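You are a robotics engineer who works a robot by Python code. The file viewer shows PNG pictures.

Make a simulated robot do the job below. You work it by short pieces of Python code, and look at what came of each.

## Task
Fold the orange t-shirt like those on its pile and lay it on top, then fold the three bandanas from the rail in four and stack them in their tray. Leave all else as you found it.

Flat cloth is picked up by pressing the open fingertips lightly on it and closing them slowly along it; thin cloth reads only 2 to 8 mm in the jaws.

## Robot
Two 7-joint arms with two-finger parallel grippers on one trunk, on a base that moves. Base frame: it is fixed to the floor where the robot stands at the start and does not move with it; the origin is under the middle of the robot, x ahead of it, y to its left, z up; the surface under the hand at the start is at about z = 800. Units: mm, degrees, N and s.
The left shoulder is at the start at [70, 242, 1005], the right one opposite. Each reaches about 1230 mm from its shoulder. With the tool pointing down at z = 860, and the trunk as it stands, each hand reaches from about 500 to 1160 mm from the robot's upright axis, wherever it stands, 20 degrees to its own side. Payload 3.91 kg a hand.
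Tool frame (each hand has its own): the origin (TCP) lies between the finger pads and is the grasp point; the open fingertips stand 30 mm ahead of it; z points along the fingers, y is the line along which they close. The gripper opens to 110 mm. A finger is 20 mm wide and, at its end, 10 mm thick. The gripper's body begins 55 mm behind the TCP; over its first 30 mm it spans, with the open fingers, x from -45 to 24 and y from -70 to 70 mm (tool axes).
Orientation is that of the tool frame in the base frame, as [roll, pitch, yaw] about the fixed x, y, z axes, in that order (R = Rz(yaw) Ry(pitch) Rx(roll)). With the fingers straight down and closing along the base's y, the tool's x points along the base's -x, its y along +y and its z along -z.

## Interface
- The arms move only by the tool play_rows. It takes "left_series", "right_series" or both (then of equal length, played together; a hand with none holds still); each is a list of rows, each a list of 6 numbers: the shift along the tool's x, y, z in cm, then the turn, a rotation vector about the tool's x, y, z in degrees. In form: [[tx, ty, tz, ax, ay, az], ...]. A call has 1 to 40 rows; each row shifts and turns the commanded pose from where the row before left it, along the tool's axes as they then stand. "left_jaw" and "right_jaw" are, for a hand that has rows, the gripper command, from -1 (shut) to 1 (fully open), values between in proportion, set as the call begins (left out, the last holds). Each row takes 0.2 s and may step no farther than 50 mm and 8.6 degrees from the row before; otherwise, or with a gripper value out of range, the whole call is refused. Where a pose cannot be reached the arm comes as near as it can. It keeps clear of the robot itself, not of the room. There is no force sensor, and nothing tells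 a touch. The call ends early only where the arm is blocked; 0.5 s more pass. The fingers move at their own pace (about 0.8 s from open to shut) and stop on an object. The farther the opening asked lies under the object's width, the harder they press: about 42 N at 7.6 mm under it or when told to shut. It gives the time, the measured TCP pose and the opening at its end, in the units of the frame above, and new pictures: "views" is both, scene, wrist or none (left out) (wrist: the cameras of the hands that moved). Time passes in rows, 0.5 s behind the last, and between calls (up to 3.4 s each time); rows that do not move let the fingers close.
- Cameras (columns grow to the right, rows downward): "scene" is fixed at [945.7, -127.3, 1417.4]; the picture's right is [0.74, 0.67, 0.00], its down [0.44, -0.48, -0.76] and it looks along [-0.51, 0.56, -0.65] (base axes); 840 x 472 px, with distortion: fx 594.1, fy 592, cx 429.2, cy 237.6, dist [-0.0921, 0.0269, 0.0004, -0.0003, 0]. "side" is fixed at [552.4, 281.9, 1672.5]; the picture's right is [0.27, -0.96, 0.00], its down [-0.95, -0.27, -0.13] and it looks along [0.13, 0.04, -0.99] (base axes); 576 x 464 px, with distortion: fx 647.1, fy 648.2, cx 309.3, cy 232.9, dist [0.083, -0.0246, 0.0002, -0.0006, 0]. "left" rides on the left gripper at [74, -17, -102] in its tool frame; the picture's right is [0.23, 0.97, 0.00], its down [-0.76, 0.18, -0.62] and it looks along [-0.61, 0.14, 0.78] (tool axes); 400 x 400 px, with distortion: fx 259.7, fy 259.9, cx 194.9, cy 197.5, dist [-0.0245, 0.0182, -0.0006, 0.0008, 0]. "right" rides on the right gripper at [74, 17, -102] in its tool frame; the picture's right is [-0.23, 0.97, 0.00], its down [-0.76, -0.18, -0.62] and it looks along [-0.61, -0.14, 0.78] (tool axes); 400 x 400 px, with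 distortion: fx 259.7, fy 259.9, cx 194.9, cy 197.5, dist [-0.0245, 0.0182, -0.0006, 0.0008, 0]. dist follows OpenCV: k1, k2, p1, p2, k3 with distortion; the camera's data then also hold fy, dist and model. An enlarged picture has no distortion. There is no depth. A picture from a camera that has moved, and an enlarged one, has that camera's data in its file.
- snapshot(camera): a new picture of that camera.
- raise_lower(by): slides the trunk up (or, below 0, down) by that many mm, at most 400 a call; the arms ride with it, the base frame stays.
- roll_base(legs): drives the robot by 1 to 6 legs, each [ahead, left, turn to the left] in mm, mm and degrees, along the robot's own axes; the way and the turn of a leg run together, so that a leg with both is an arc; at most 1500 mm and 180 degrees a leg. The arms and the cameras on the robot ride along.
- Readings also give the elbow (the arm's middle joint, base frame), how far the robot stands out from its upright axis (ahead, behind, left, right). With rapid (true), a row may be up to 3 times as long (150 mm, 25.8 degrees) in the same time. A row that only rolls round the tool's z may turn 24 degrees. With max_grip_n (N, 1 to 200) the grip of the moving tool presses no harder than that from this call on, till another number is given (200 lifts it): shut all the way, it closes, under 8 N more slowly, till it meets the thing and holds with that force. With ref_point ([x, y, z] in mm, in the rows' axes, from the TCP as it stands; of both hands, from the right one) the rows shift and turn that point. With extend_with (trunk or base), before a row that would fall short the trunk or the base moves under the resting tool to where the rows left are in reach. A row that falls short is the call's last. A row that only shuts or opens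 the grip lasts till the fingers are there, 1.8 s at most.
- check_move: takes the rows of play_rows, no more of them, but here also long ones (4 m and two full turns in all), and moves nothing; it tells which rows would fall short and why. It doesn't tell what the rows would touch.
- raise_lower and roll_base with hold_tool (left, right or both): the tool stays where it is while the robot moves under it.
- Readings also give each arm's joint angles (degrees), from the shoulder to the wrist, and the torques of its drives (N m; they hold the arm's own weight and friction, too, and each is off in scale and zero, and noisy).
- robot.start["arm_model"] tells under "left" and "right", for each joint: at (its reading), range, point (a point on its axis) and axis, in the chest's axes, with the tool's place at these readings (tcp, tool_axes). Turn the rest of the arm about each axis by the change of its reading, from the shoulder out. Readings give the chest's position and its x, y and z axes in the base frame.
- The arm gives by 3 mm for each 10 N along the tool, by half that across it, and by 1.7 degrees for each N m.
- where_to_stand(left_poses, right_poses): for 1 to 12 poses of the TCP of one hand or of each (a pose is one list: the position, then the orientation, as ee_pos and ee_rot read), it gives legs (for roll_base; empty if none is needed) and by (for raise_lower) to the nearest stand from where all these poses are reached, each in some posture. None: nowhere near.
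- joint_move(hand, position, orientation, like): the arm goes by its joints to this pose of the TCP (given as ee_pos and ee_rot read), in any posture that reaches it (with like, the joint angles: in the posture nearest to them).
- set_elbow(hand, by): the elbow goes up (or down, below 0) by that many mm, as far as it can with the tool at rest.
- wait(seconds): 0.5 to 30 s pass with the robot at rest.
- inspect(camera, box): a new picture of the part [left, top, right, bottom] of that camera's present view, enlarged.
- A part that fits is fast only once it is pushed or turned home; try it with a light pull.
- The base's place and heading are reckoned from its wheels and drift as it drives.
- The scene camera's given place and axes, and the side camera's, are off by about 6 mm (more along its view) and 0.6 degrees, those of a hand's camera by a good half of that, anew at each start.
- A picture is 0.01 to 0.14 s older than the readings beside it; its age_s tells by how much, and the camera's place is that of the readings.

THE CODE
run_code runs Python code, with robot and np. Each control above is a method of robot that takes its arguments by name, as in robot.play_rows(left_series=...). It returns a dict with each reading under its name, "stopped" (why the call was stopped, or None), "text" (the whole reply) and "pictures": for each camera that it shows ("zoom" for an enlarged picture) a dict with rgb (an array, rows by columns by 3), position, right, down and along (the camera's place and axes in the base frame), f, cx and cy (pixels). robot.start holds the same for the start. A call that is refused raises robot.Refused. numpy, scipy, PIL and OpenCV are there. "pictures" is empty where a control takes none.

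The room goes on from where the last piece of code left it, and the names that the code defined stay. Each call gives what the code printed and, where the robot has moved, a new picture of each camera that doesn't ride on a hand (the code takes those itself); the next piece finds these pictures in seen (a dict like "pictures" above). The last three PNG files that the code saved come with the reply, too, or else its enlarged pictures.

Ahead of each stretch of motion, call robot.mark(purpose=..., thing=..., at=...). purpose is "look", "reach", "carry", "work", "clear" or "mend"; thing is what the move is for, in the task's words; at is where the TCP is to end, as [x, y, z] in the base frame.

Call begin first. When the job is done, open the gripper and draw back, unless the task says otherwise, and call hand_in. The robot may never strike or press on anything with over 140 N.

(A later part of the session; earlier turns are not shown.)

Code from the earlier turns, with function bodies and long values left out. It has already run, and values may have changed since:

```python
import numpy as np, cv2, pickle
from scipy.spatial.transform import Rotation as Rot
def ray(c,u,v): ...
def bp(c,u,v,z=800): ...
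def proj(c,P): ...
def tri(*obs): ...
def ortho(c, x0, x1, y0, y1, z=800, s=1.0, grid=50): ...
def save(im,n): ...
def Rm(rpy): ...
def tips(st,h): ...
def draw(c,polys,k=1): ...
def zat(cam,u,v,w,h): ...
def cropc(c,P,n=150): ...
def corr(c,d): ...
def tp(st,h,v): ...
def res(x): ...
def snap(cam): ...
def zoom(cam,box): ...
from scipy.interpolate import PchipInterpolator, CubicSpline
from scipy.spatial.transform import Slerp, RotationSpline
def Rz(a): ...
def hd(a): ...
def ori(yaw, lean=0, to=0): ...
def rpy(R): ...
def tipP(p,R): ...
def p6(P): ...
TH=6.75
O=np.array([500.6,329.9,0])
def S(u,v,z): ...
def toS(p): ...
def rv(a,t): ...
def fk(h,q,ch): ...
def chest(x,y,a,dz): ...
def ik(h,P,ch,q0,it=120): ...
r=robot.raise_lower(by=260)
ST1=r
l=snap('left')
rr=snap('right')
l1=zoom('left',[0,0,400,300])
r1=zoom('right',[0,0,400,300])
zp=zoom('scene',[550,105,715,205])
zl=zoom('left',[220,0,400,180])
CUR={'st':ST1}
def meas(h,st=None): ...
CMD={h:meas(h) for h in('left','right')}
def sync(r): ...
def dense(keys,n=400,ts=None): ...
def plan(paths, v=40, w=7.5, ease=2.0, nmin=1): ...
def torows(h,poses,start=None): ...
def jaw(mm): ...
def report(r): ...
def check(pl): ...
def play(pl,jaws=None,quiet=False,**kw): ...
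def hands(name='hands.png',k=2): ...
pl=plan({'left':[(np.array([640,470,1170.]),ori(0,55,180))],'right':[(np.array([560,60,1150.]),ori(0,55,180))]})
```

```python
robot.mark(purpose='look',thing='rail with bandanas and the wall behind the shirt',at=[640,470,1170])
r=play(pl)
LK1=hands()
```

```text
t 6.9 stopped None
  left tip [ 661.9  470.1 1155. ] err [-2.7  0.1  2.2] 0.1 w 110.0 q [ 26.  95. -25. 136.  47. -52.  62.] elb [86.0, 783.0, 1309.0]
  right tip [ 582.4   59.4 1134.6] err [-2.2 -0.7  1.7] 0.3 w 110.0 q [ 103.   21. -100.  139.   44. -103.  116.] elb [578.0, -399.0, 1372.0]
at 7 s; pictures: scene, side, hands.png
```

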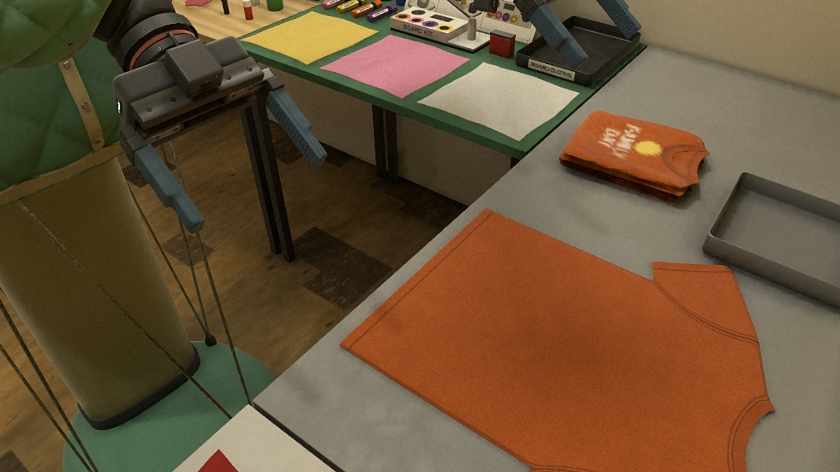

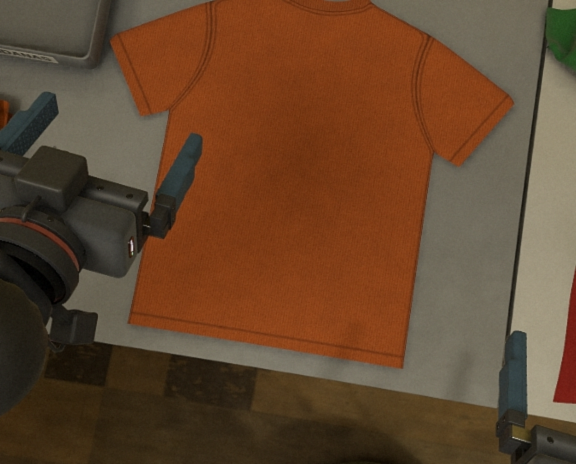

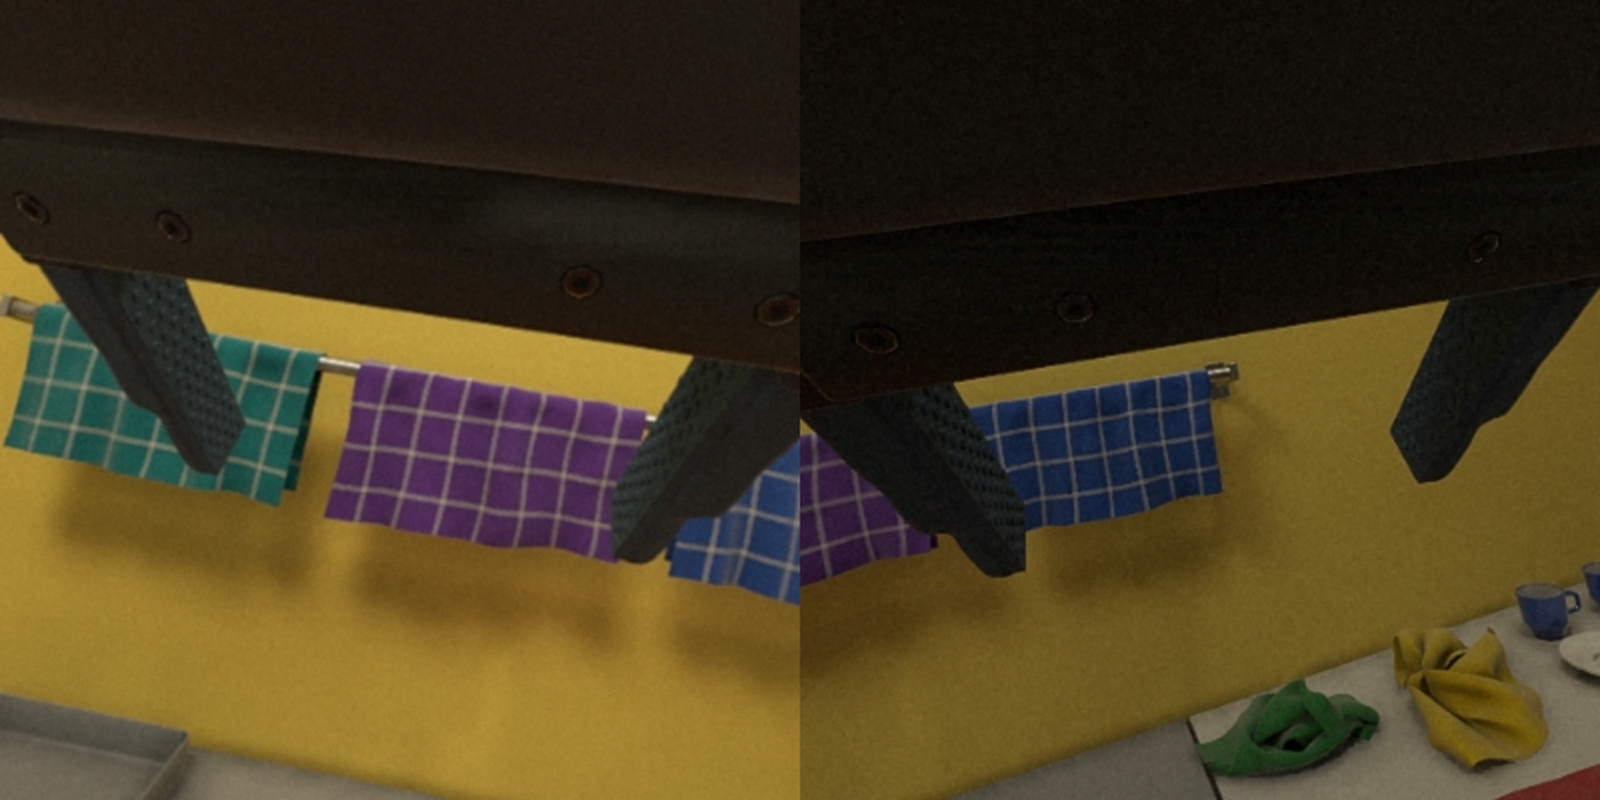

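```python
def flip(c):
    d=dict(c);H,W=c['rgb'].shape[:2];d['rgb']=np.ascontiguousarray(c['rgb'][::-1,::-1]);d['right']=-np.array(c['right']);d['down']=-np.array(c['down']);d['cx']=W-1-c['cx'];d['cy']=H-1-c['cy']
    if 'dist' in c: dd=np.array(c['dist']).copy();dd[2:4]*=-1;d['dist']=dd
    return d
def up(c,k):
    d=dict(c);d['rgb']=cv2.resize(np.ascontiguousarray(c['rgb']),None,fx=k,fy=k,interpolation=cv2.INTER_CUBIC);d['f']=c['f']*k
    if 'fy' in c:d['fy']=c['fy']*k
    d['cx']=(c['cx']+.5)*k-.5;d['cy']=(c['cy']+.5)*k-.5;return d
def bright(im,g=1.5): return np.clip(im.astype(float)*g,0,255).astype(np.uint8)
A1=up(flip(zoom('left',[0,70,140,210])),2);A2=up(flip(zoom('left',[110,100,270,260])),2);A3=up(flip(zoom('left',[260,130,400,270])),2)
B1=up(flip(zoom('right',[270,90,400,220])),2);B2=up(flip(zoom('right',[160,100,320,260])),2)
save(np.hstack([A1['rgb'],bright(B1['rgb'],2)]),'a.png');save(np.hstack([A3['rgb'],A2['rgb']]),'b.png');save(bright(B2['rgb'],2),'c.png')
ST2=CUR['st']
Z2={'sdL':zoom('side',[140,110,236,190]),'sdR':zoom('side',[465,310,561,390]),'sdL2':zoom('side',[0,70,96,150]),'scR':zoom('scene',[170,130,340,240]),'scL':zoom('scene',[530,0,670,79])}
```

```text
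at 7 s; pictures: a.png, b.png, c.png
```

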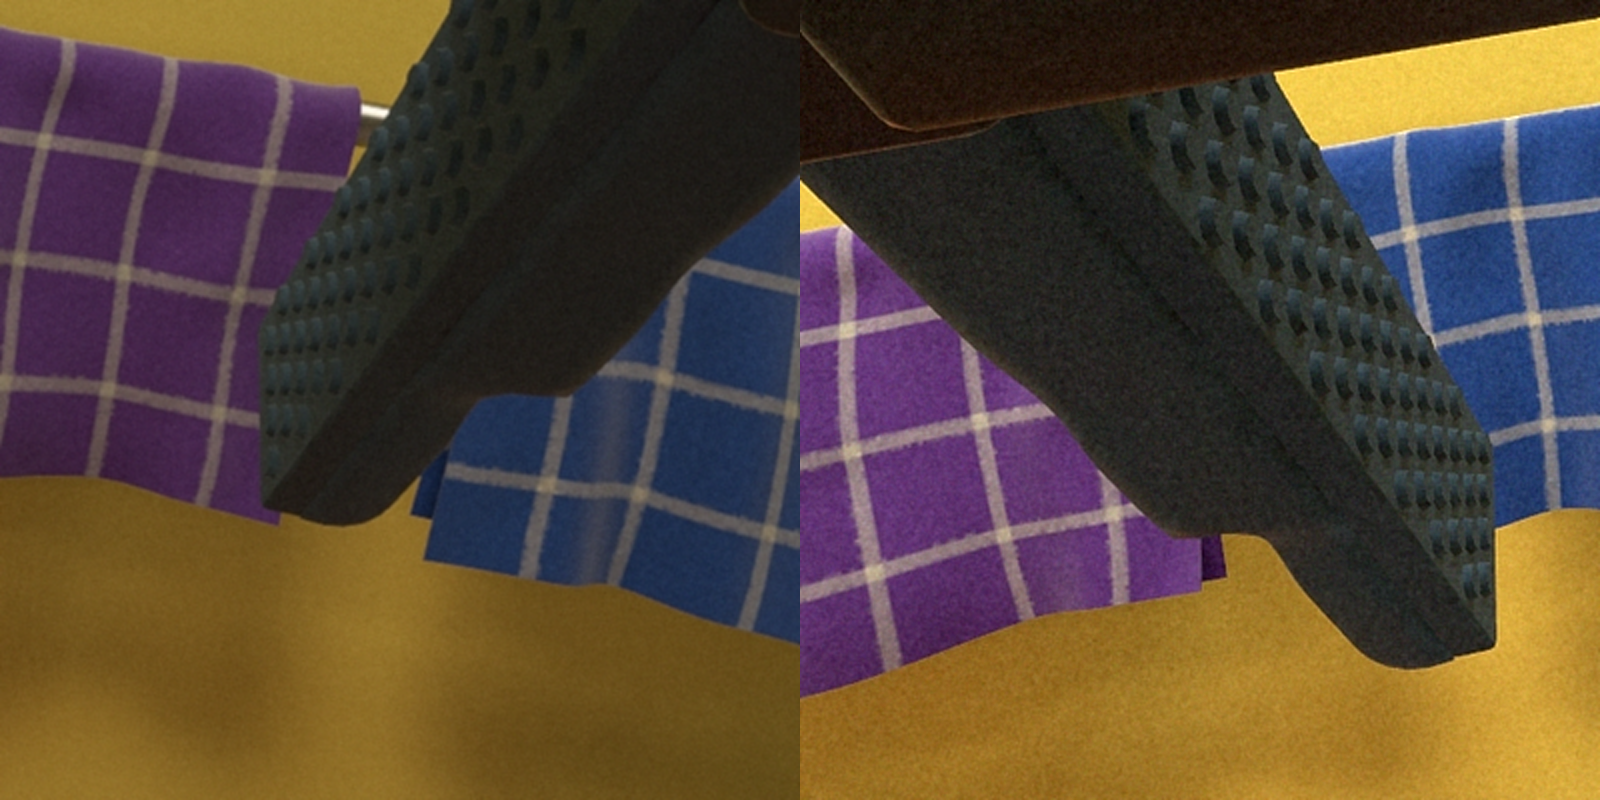

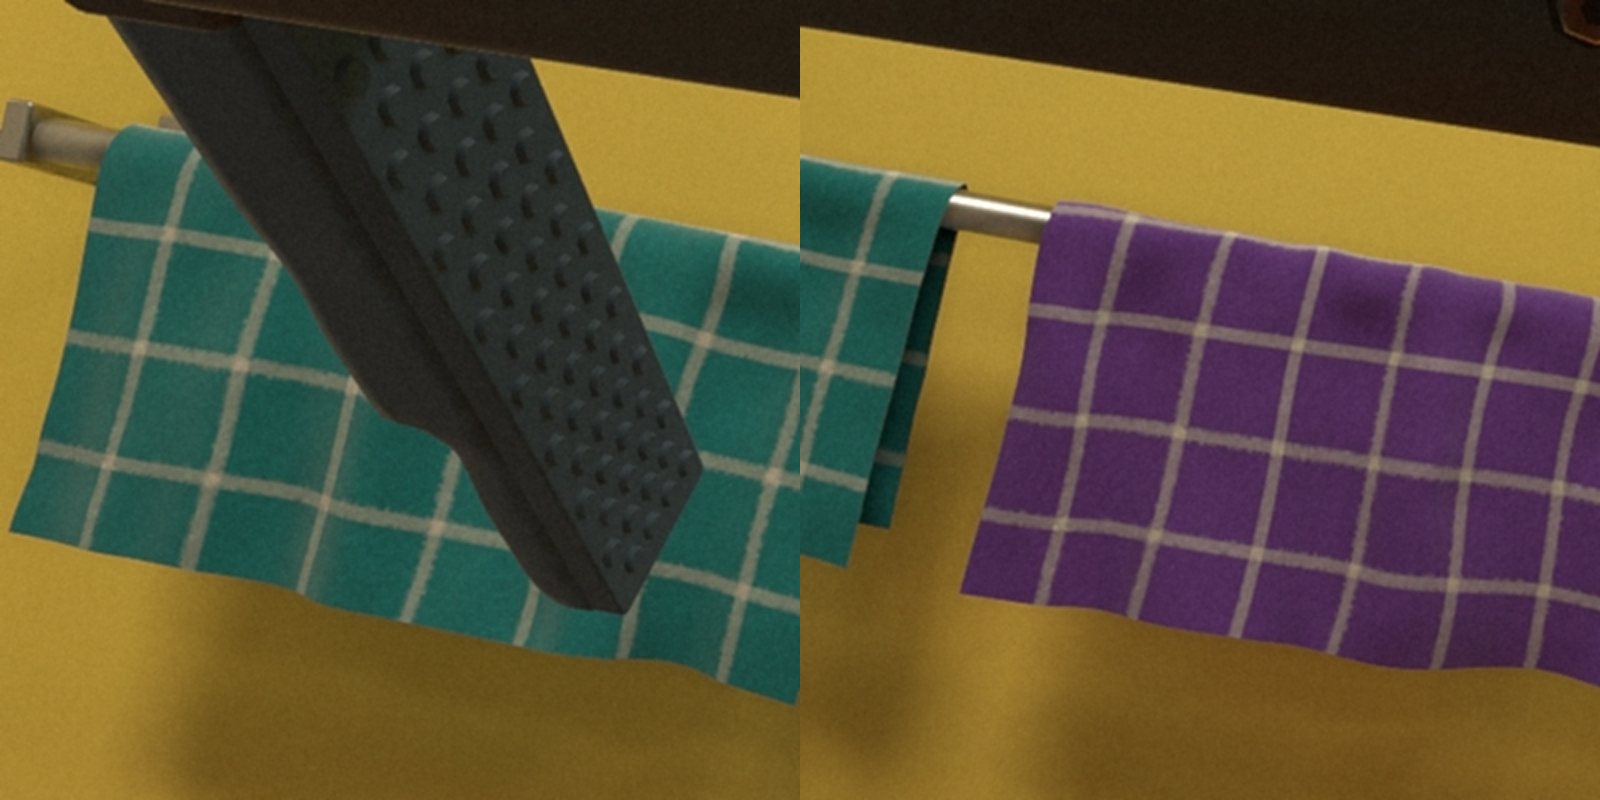

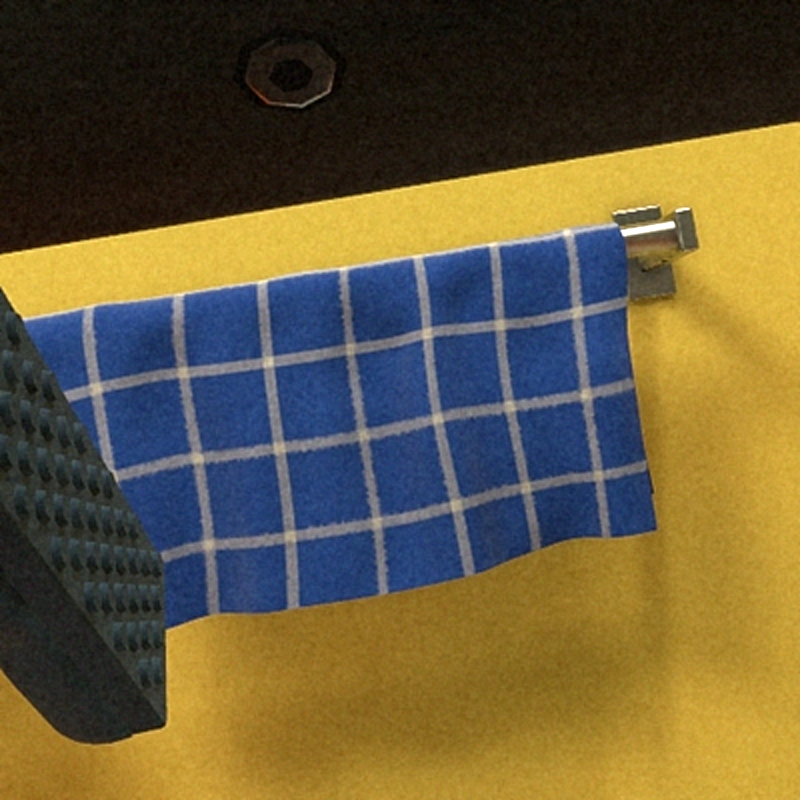

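```python
for n,a,b in [('purple BR',(279,526),(401,590)),('purple x1',(219,415),(316,513)),('purple x2',(104,387),(204,535)),('blue x1',(546,486),(750,425))]:
    p,e=tri((A1,)+a,(B1,)+b);print(n,p,e,toS(p))
p,e=tri((A1,637,493),(B2,291,538));print(p,e,toS(p))
def bpu(c,u,v,U):
    o,r=ray(c,u,v);n=hd(TH);return o+r*((U-(o-O)@n)/(r@n))
print('wall foot',toS(bp(l1,100,232*0+0)))
LF=up(flip(LK1[0]),2);RF=up(flip(LK1[1]),2)
print('wall foot',toS(bp(LF,200,750)),toS(bp(LF,430,794)),toS(bp(RF,160,795)),toS(bp(RF,385,721)),toS(bp(RF,590,650)))
def wallview(c,U,v0=-400,v1=750,z0=800,z1=1350,s=1.3):
    vs=np.arange(v1,v0,-1/s);zs=np.arange(z1,z0,-1/s);ZZ,VV=np.meshgrid(zs,vs,indexing='ij')
    P=O+U*hd(TH)+VV.reshape(-1,1)*hd(TH+90)+ZZ.reshape(-1,1)*np.array([0,0,1])
    uv=proj(c,P).reshape(ZZ.shape+(2,)).astype(np.float32)
    im=cv2.remap(np.ascontiguousarray(c['rgb']),uv[...,0],uv[...,1],cv2.INTER_CUBIC);ov=im.copy()
    for z in range(int(np.ceil(z0/50))*50,z1+1,50): cv2.line(ov,(0,int((z1-z)*s)),(im.shape[1],int((z1-z)*s)),(0,255,255),1)
    for v in range(int(np.ceil(v0/50))*50,v1+1,50): cv2.line(ov,(int((v1-v)*s),0),(int((v1-v)*s),im.shape[0]),(0,255,255),1)
    im=cv2.addWeighted(im,.8,ov,.2,0)
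    for z in range(int(np.ceil(z0/50))*50,z1+1,50): cv2.putText(im,str(z),(2,int((z1-z)*s)-2),0,.4,(255,255,255),1)
    for v in range(int(np.ceil(v0/50))*50,v1+1,50): cv2.putText(im,str(v),(int((v1-v)*s)+2,12),0,.4,(255,255,255),1)
    return im
U0=toS(tri((A1,219,415),(B1,316,513))[0])[0]
save(np.vstack([wallview(LF,U0,-550,750,950,1350,1.2),bright(wallview(RF,U0,-550,750,950,1350,1.2),1.4)]),'a.png')
```

```text
purple BR [1007.2  310.7 1087.4] [0.3, 0.3] [ 500.8  -78.6 1087.4]
purple x1 [1009.   333.8 1117.7] [0.1, 0.1] [ 505.3  -55.9 1117.7]
purple x2 [1011.5  370.  1118.3] [0.6, 0.6] [ 512.1  -20.2 1118.3]
blue x1 [1075.2  204.5 1111.6] [2.1, 2.1] [ 555.9 -192.  1111.6]
[1087.7  168.8 1110.3] [1.9, 1.9] [ 564.  -229.  1110.3]
wall foot [ 69.2 126.2 800. ]
wall foot [586.7 280.2 800. ] [591.   34.5 800. ] [586.9 -46.5 800. ] [ 582.1 -311.7  800. ] [ 585.3 -614.5  800. ]
at 7 s; pictures: a.png
```

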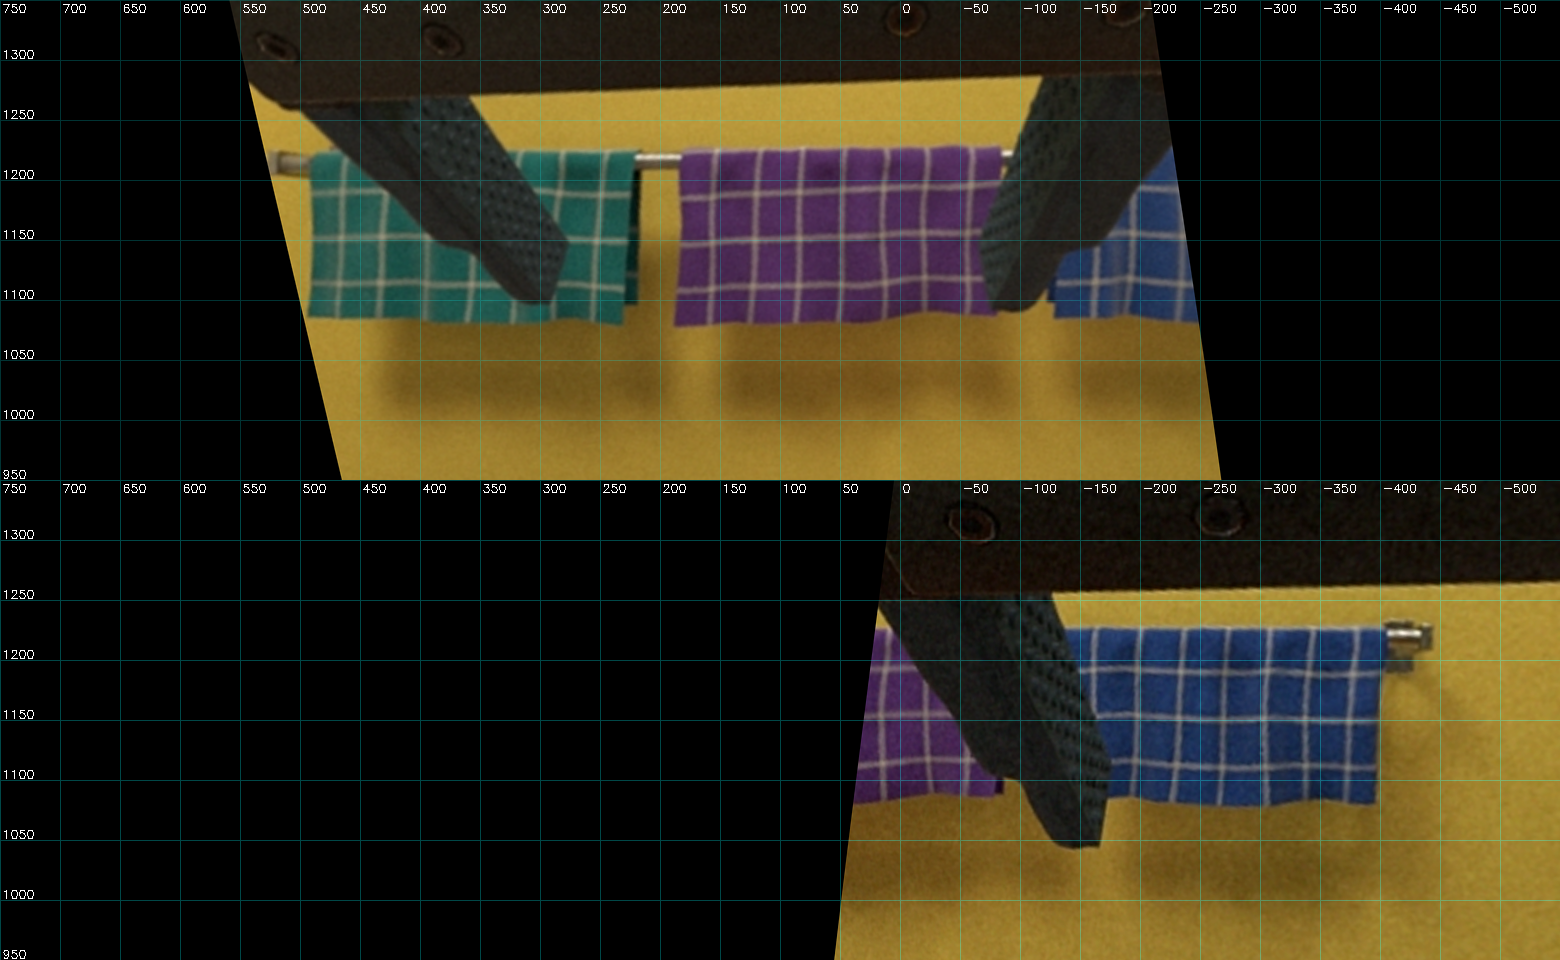

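```python
robot.mark(purpose='reach',thing='orange t-shirt',at=[700,793,1170])
r=robot.roll_base(legs=[[115,240,7]]);print(r['text']);sync(r);ST3=r
LK2=hands()
T=tips(r,'left')+tips(r,'right')
sd=snap('side');sc=snap('scene')
print(proj(sd,[t.mean(0) for t in T]),proj(sc,[t.mean(0) for t in T]))
```

```text
t: 9.7
left_ee_pos: [676.8, 792.6, 1171.8]
left_ee_rot: [-180.0, 55.0, -173.0]
left_gripper_width: 110.0
left_joint angles: [25.8, 95.1, -25.1, 135.9, 47.2, -51.6, 61.4]
left_joint torques: [10.6, 21.5, 21.05, 0.11, -0.87, 0.41, -0.65]
left_elbow: [91.0, 1034.0, 1308.0]
right_ee_pos: [648.7, 375.1, 1151.5]
right_ee_rot: [179.6, 55.1, -173.2]
right_gripper_width: 110.0
right_joint angles: [102.6, 20.6, -100.4, 138.6, 44.0, -103.3, 116.5]
right_joint torques: [36.58, 1.86, 18.19, -1.76, -0.3, -0.28, -0.1]
right_elbow: [725.0, -77.0, 1371.0]
trunk travel left (down, up): [-710.0, 230.0]
robot x, y, heading: [101.1, 249.0, 7.1]
stands out: [680.0, 270.0, 880.0, 480.0]
chest position: [110.6, 253.3, 1264.2]
chest axes: [[0.9923, 0.1237, -0.0071], [-0.1238, 0.9923, -0.0043], [0.0065, 0.0052, 1.0]]
[[-332.5  -48.9]
 [-178.4  -23. ]
 [ 170.1  136.3]
 [ 311.   158.1]] [[755.8 -18.4]
 [736.9   2.6]
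 [595.8  73.7]
 [546.4 117.2]]
at 10 s; pictures: scene, side, hands.png
```

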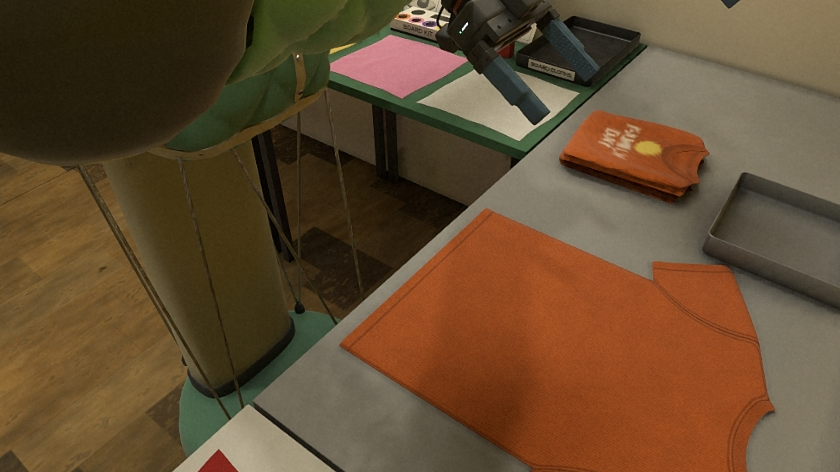

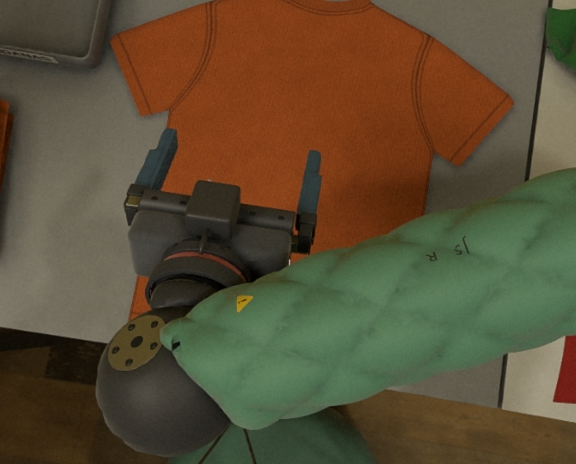

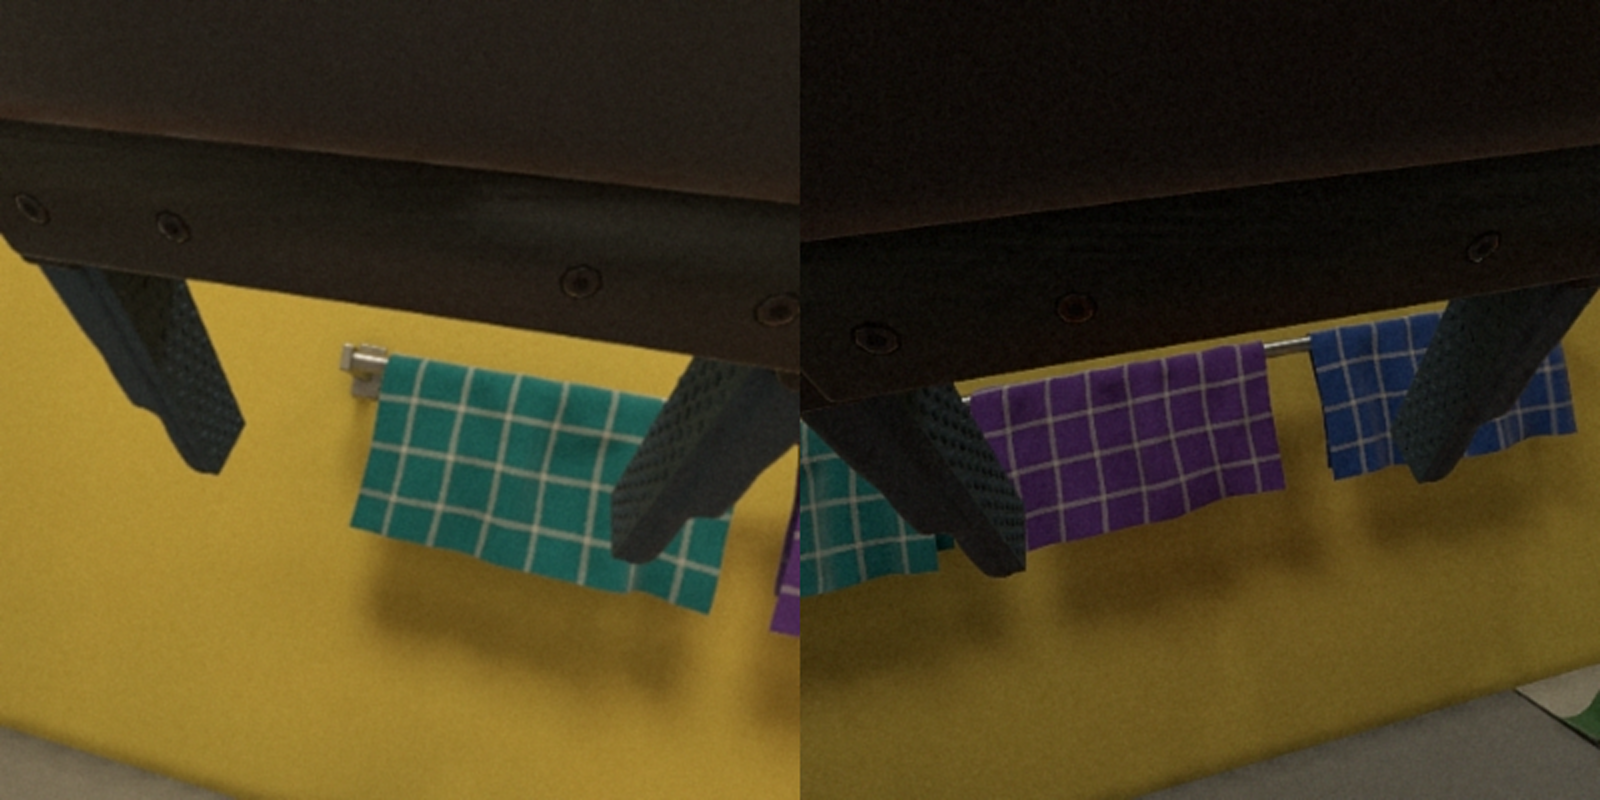

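```python
def upz(c): return c
Z3={'sd1':zoom('side',[120,105,216,185]),'sd2':zoom('side',[265,125,361,205]),'sc':zoom('scene',[490,45,640,135])}
T2=tips(ST2,'left')+tips(ST2,'right')
save(np.vstack([np.hstack([draw(Z3['sd1'],T),draw(Z3['sd2'],T),draw(Z2['sdL'],T2)]),np.hstack([draw(Z2['sdL2'],T2),draw(Z2['sdR'],T2),np.zeros_like(Z2['sdR']['rgb'])])]),'a.png')
save(np.vstack([np.hstack([draw(Z3['sc'],T),draw(Z2['scR'],T2)]),np.hstack([draw(Z2['scL'],T2),np.zeros_like(Z2['scR']['rgb'])])]),'b.png')
C1=up(flip(zoom('left',[120,110,250,240])),2);C2=up(flip(zoom('left',[0,70,140,210])),2)
D1=up(flip(zoom('right',[280,90,400,220])),2);D2=up(flip(zoom('right',[110,130,230,250])),2);D3=up(flip(zoom('right',[0,140,120,260])),2)
save(np.vstack([np.hstack([C1['rgb'],C2['rgb']]),bright(np.hstack([D1['rgb'],D2['rgb']]),1.6)]),'c.png')
```

```text
at 10 s; pictures: a.png, b.png, c.png
```

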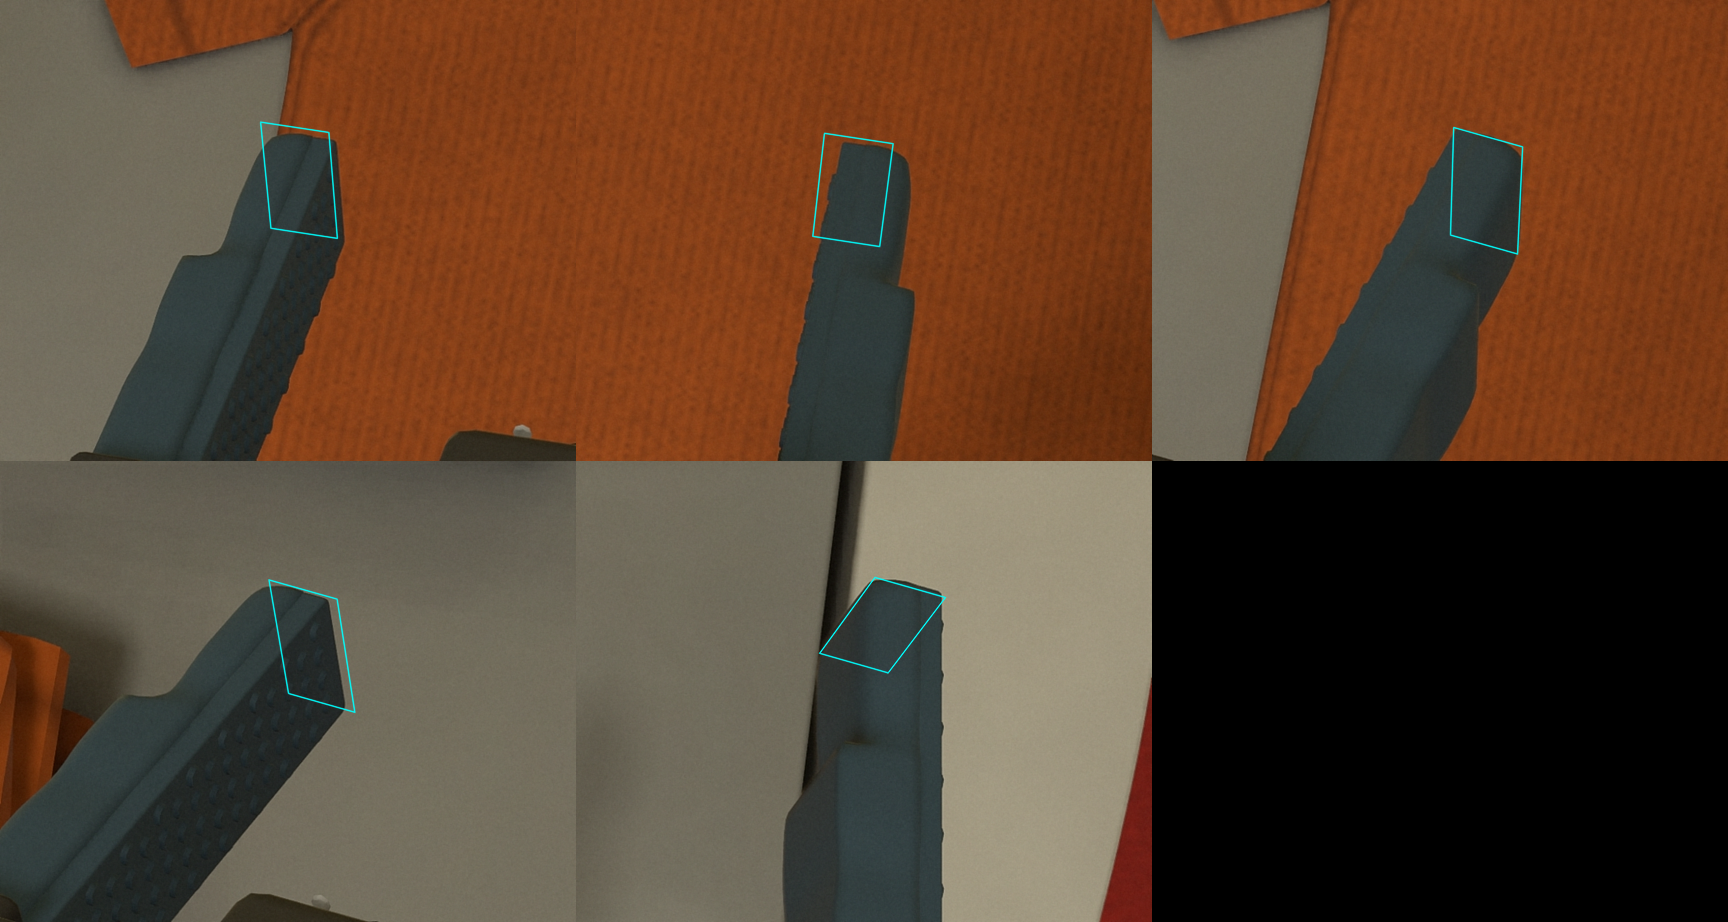

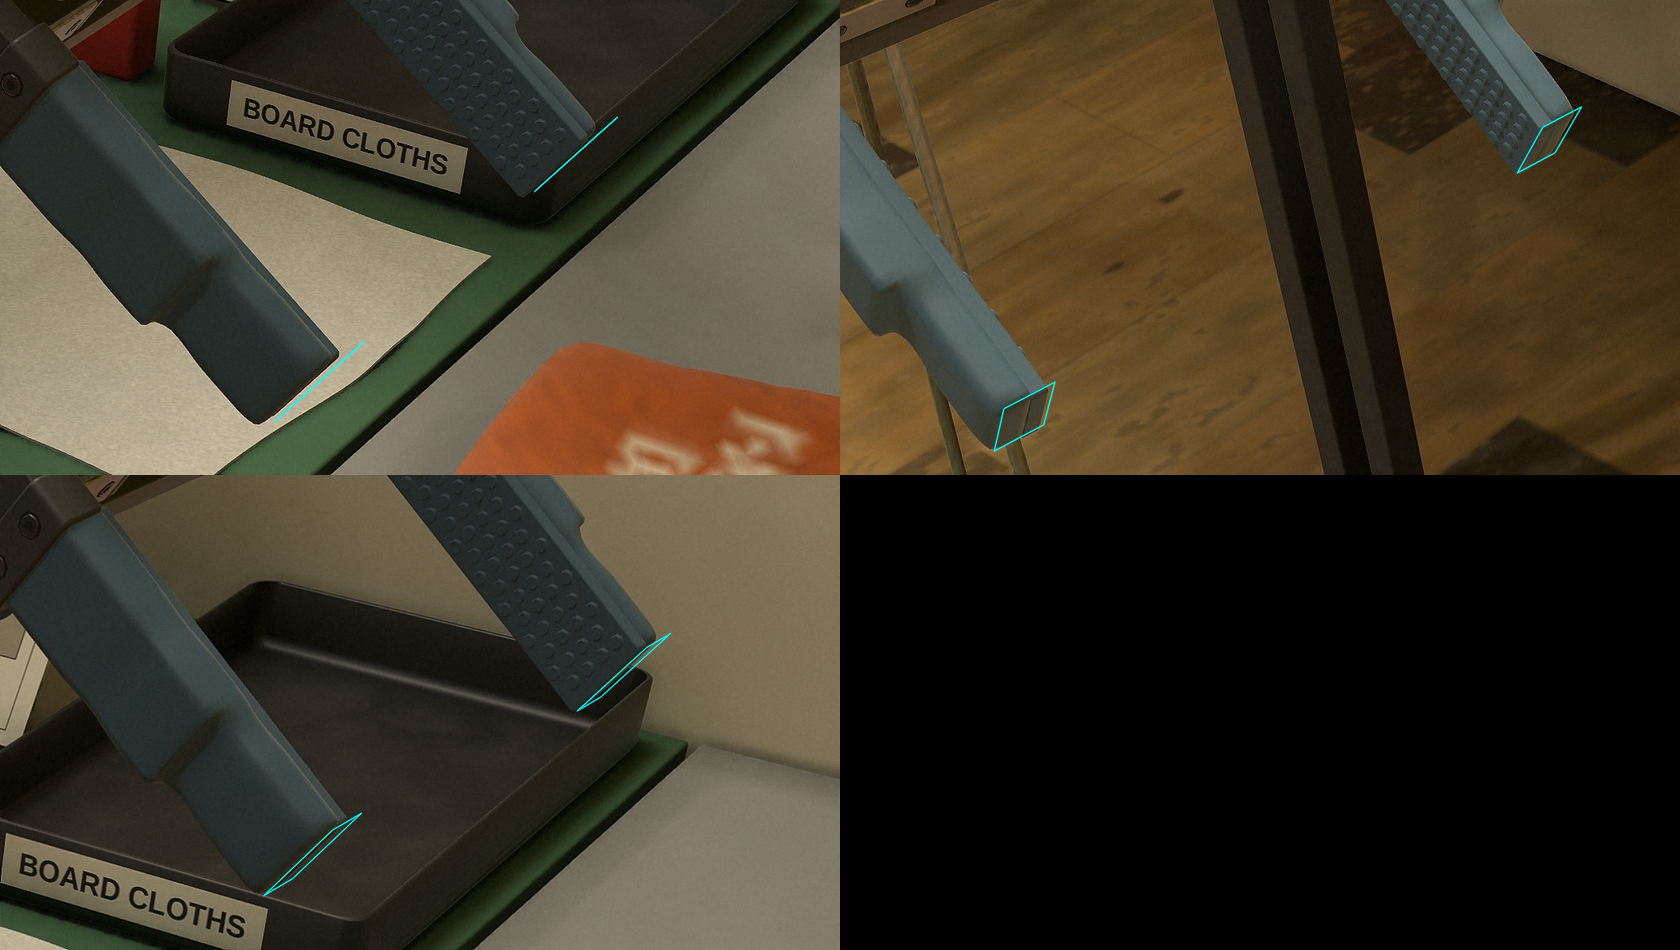

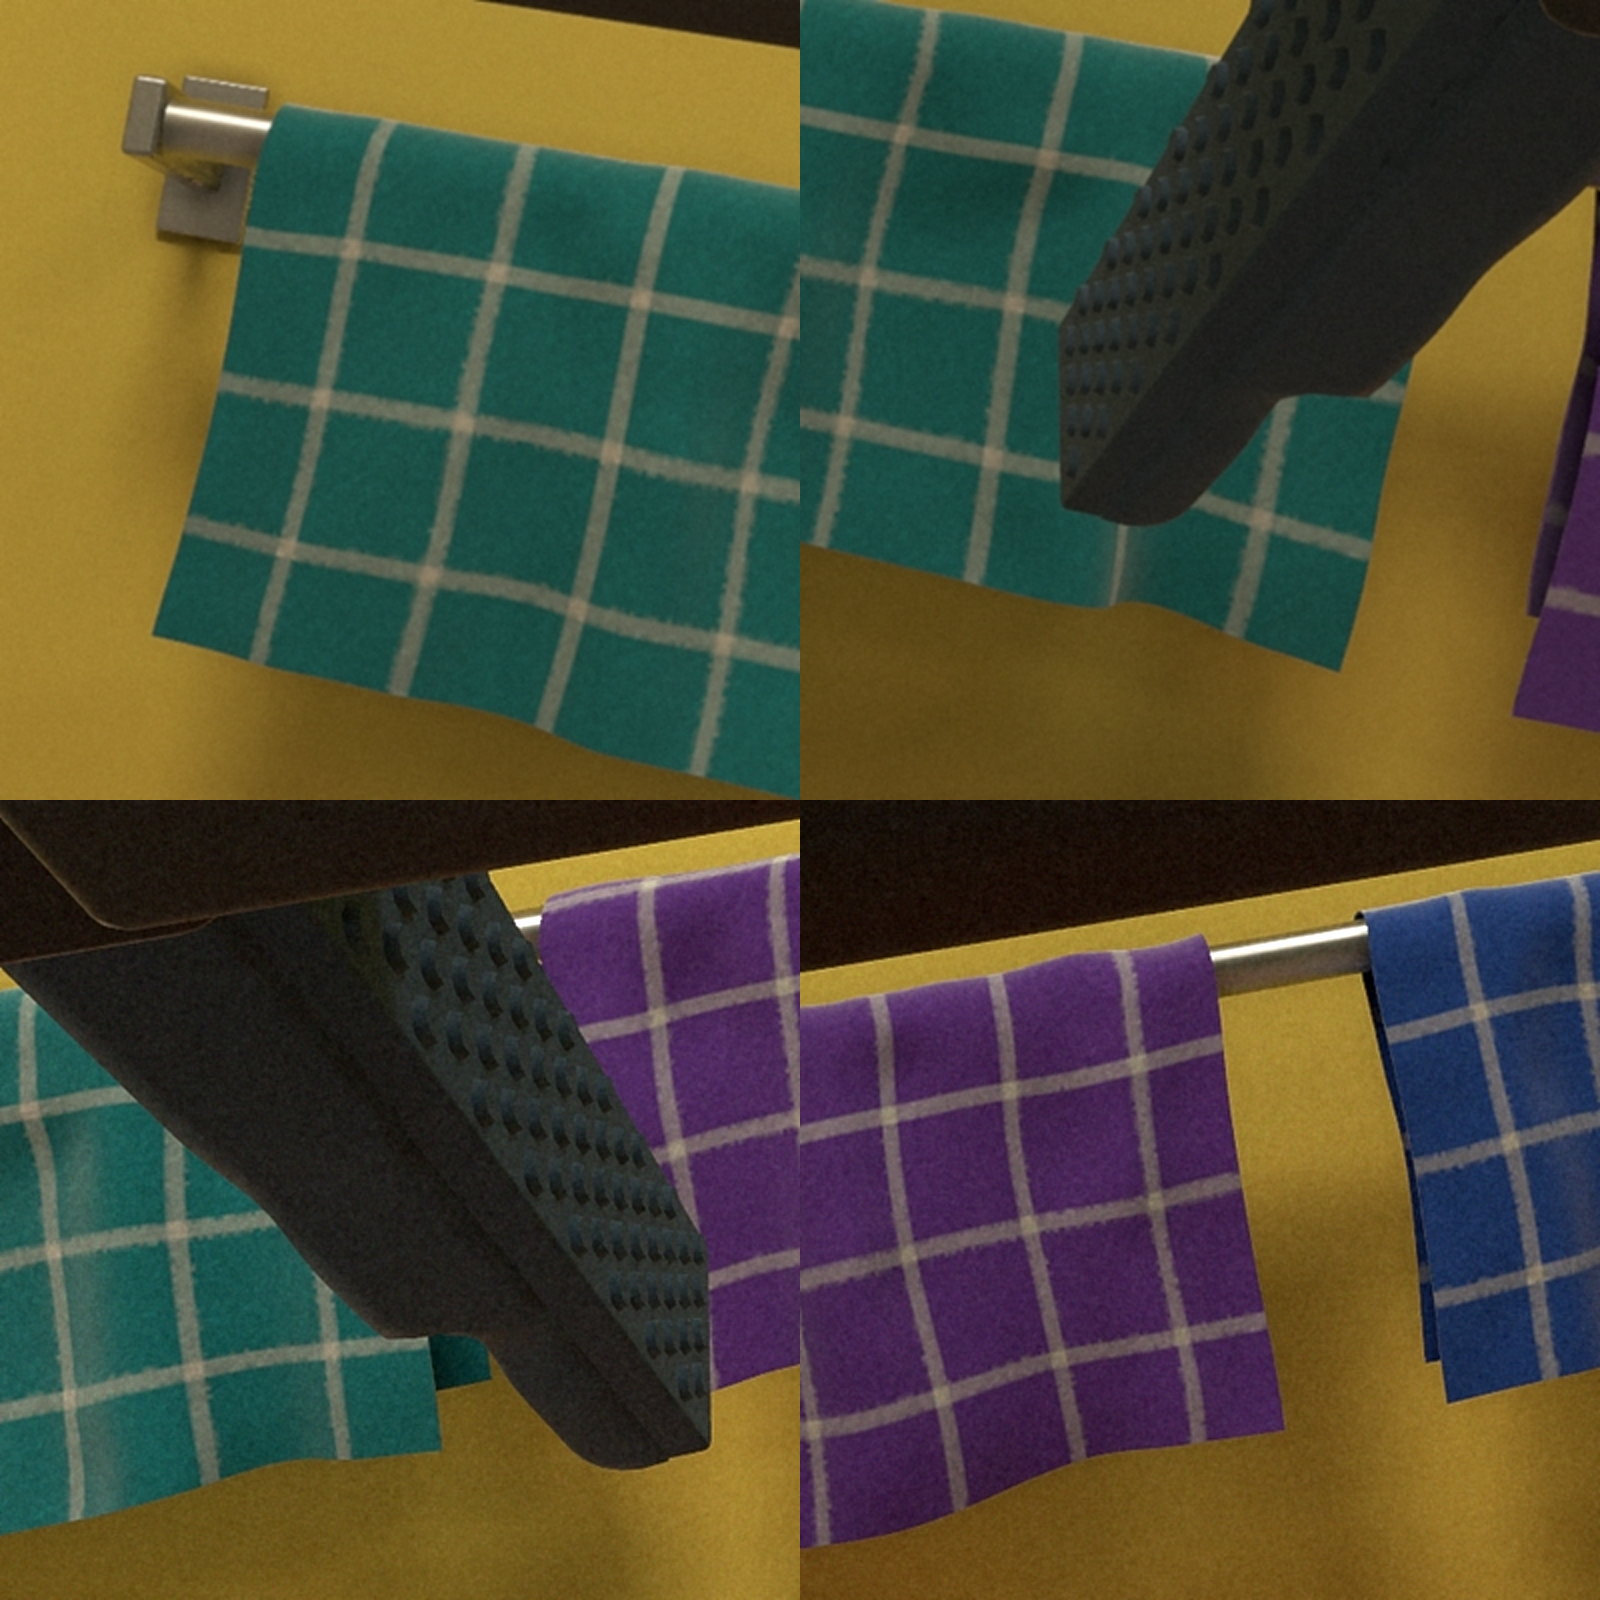

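```python
OPEN=40
gL=(358,243);gR=(22,156)
pl=plan({'left':[tipP(S(340,250,930),ori(TH,12,TH+180)),tipP(S(*gL,830),ori(TH))],
         'right':[tipP(S(40,140,930),ori(TH,12,TH+180)),tipP(S(*gR,830),ori(TH))]})
c=check(pl)
if 'every row' in c['text']:
    robot.mark(purpose='reach',thing='orange t-shirt: left cuff and left hem corner',at=[float(a) for a in S(*gL,832)])
    r=play(pl,{'left':OPEN,'right':OPEN})
    l,rr=hands()
```

```text
13 rows: every row is in reach
t 13.5 stopped None
  left tip [828.8 612.8 830.1] err [ 1.2 -0.5  0.1] 0.2 w 39.8 q [  44.   42.  -49.  101.   59. -101.   43.] elb [404.0, 876.0, 981.0]
  right tip [504.1 486.6 829.9] err [ 0.1 -0.8 -0.1] 0.2 w 39.8 q [  74.    8. -102.  119.   68.  -85.  114.] elb [720.0, 38.0, 1109.0]
at 14 s; pictures: scene, side, hands.png
```

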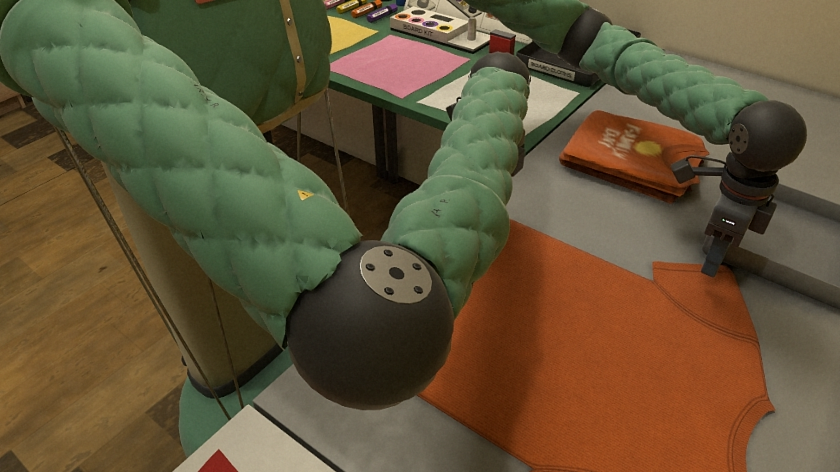

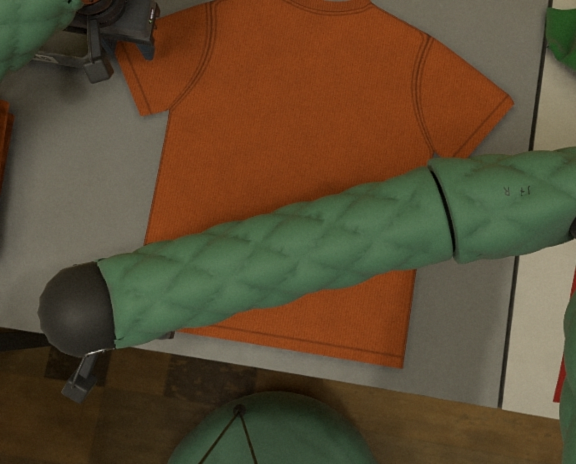

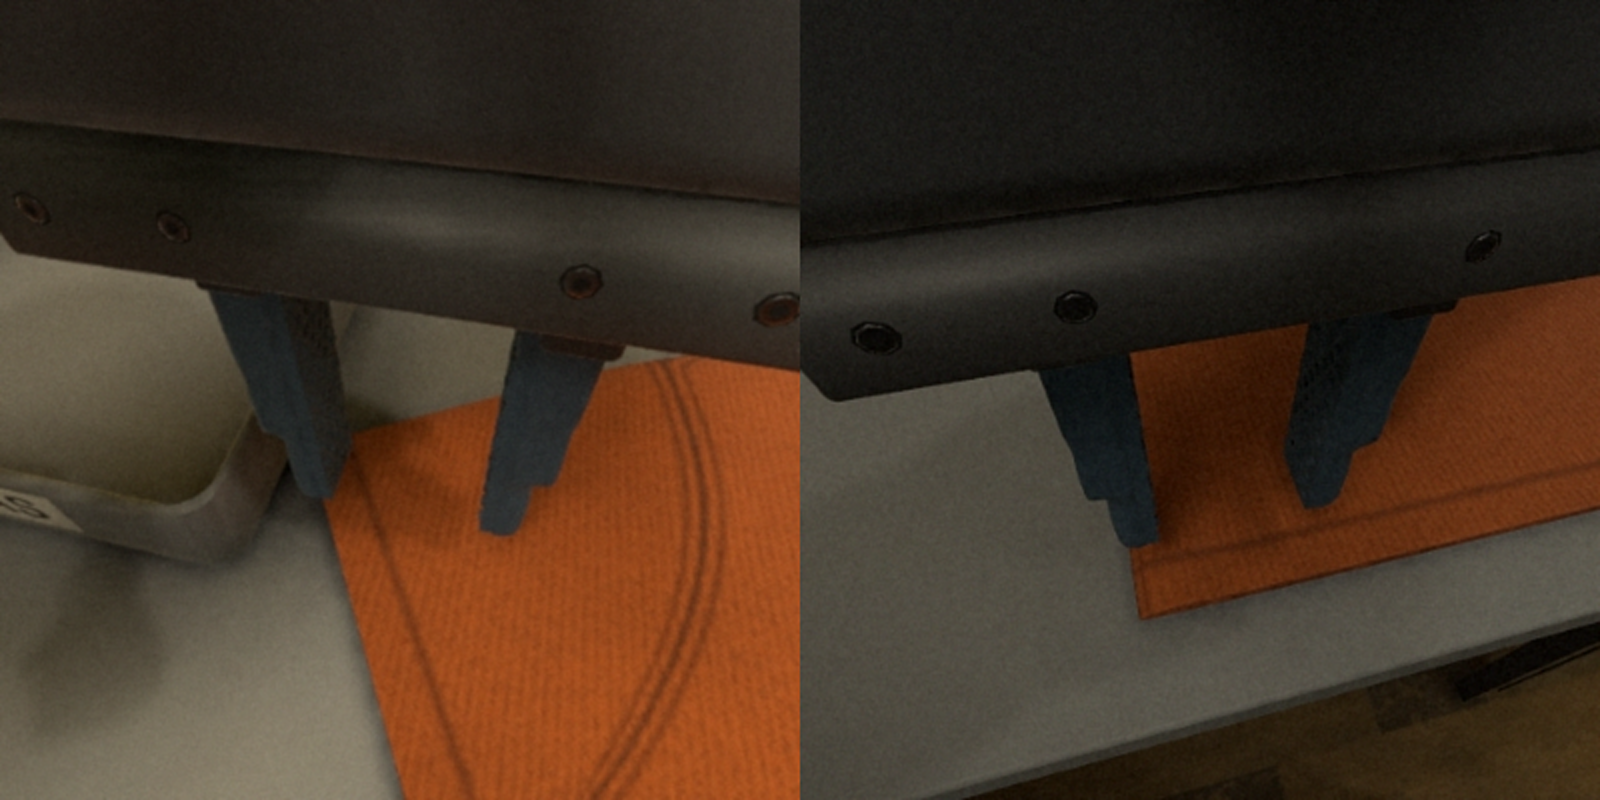

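```python
def foot(P,w,dz=0):
    p,R=P;return [np.array([p+R@np.array([x,s*y,30]) for x,y in [(10,w/2),(-10,w/2),(-10,w/2+10),(10,w/2+10)]])+[0,0,dz] for s in(1,-1)]
def hz(h,box=[110,70,290,250],k=2): return up(flip(zoom(h,box)),k)
a=hz('left');b=hz('right')
save(np.hstack([draw(a,foot(tipP(S(*gL,803.5),ori(TH)),40)),draw(b,foot(tipP(S(*gR,803.5),ori(TH)),40))]),'a.png')
print(CUR['st']['left_joint torques'],CUR['st']['right_joint torques'],CUR['st']['chest position'])
```

```text
[26.05, 8.94, 19.13, 14.52, 0.12, -0.22, -0.43] [36.95, -2.13, 19.69, 5.69, 0.34, 0.1, -0.17] [113.4, 251.9, 1264.0]
at 14 s; pictures: a.png
```

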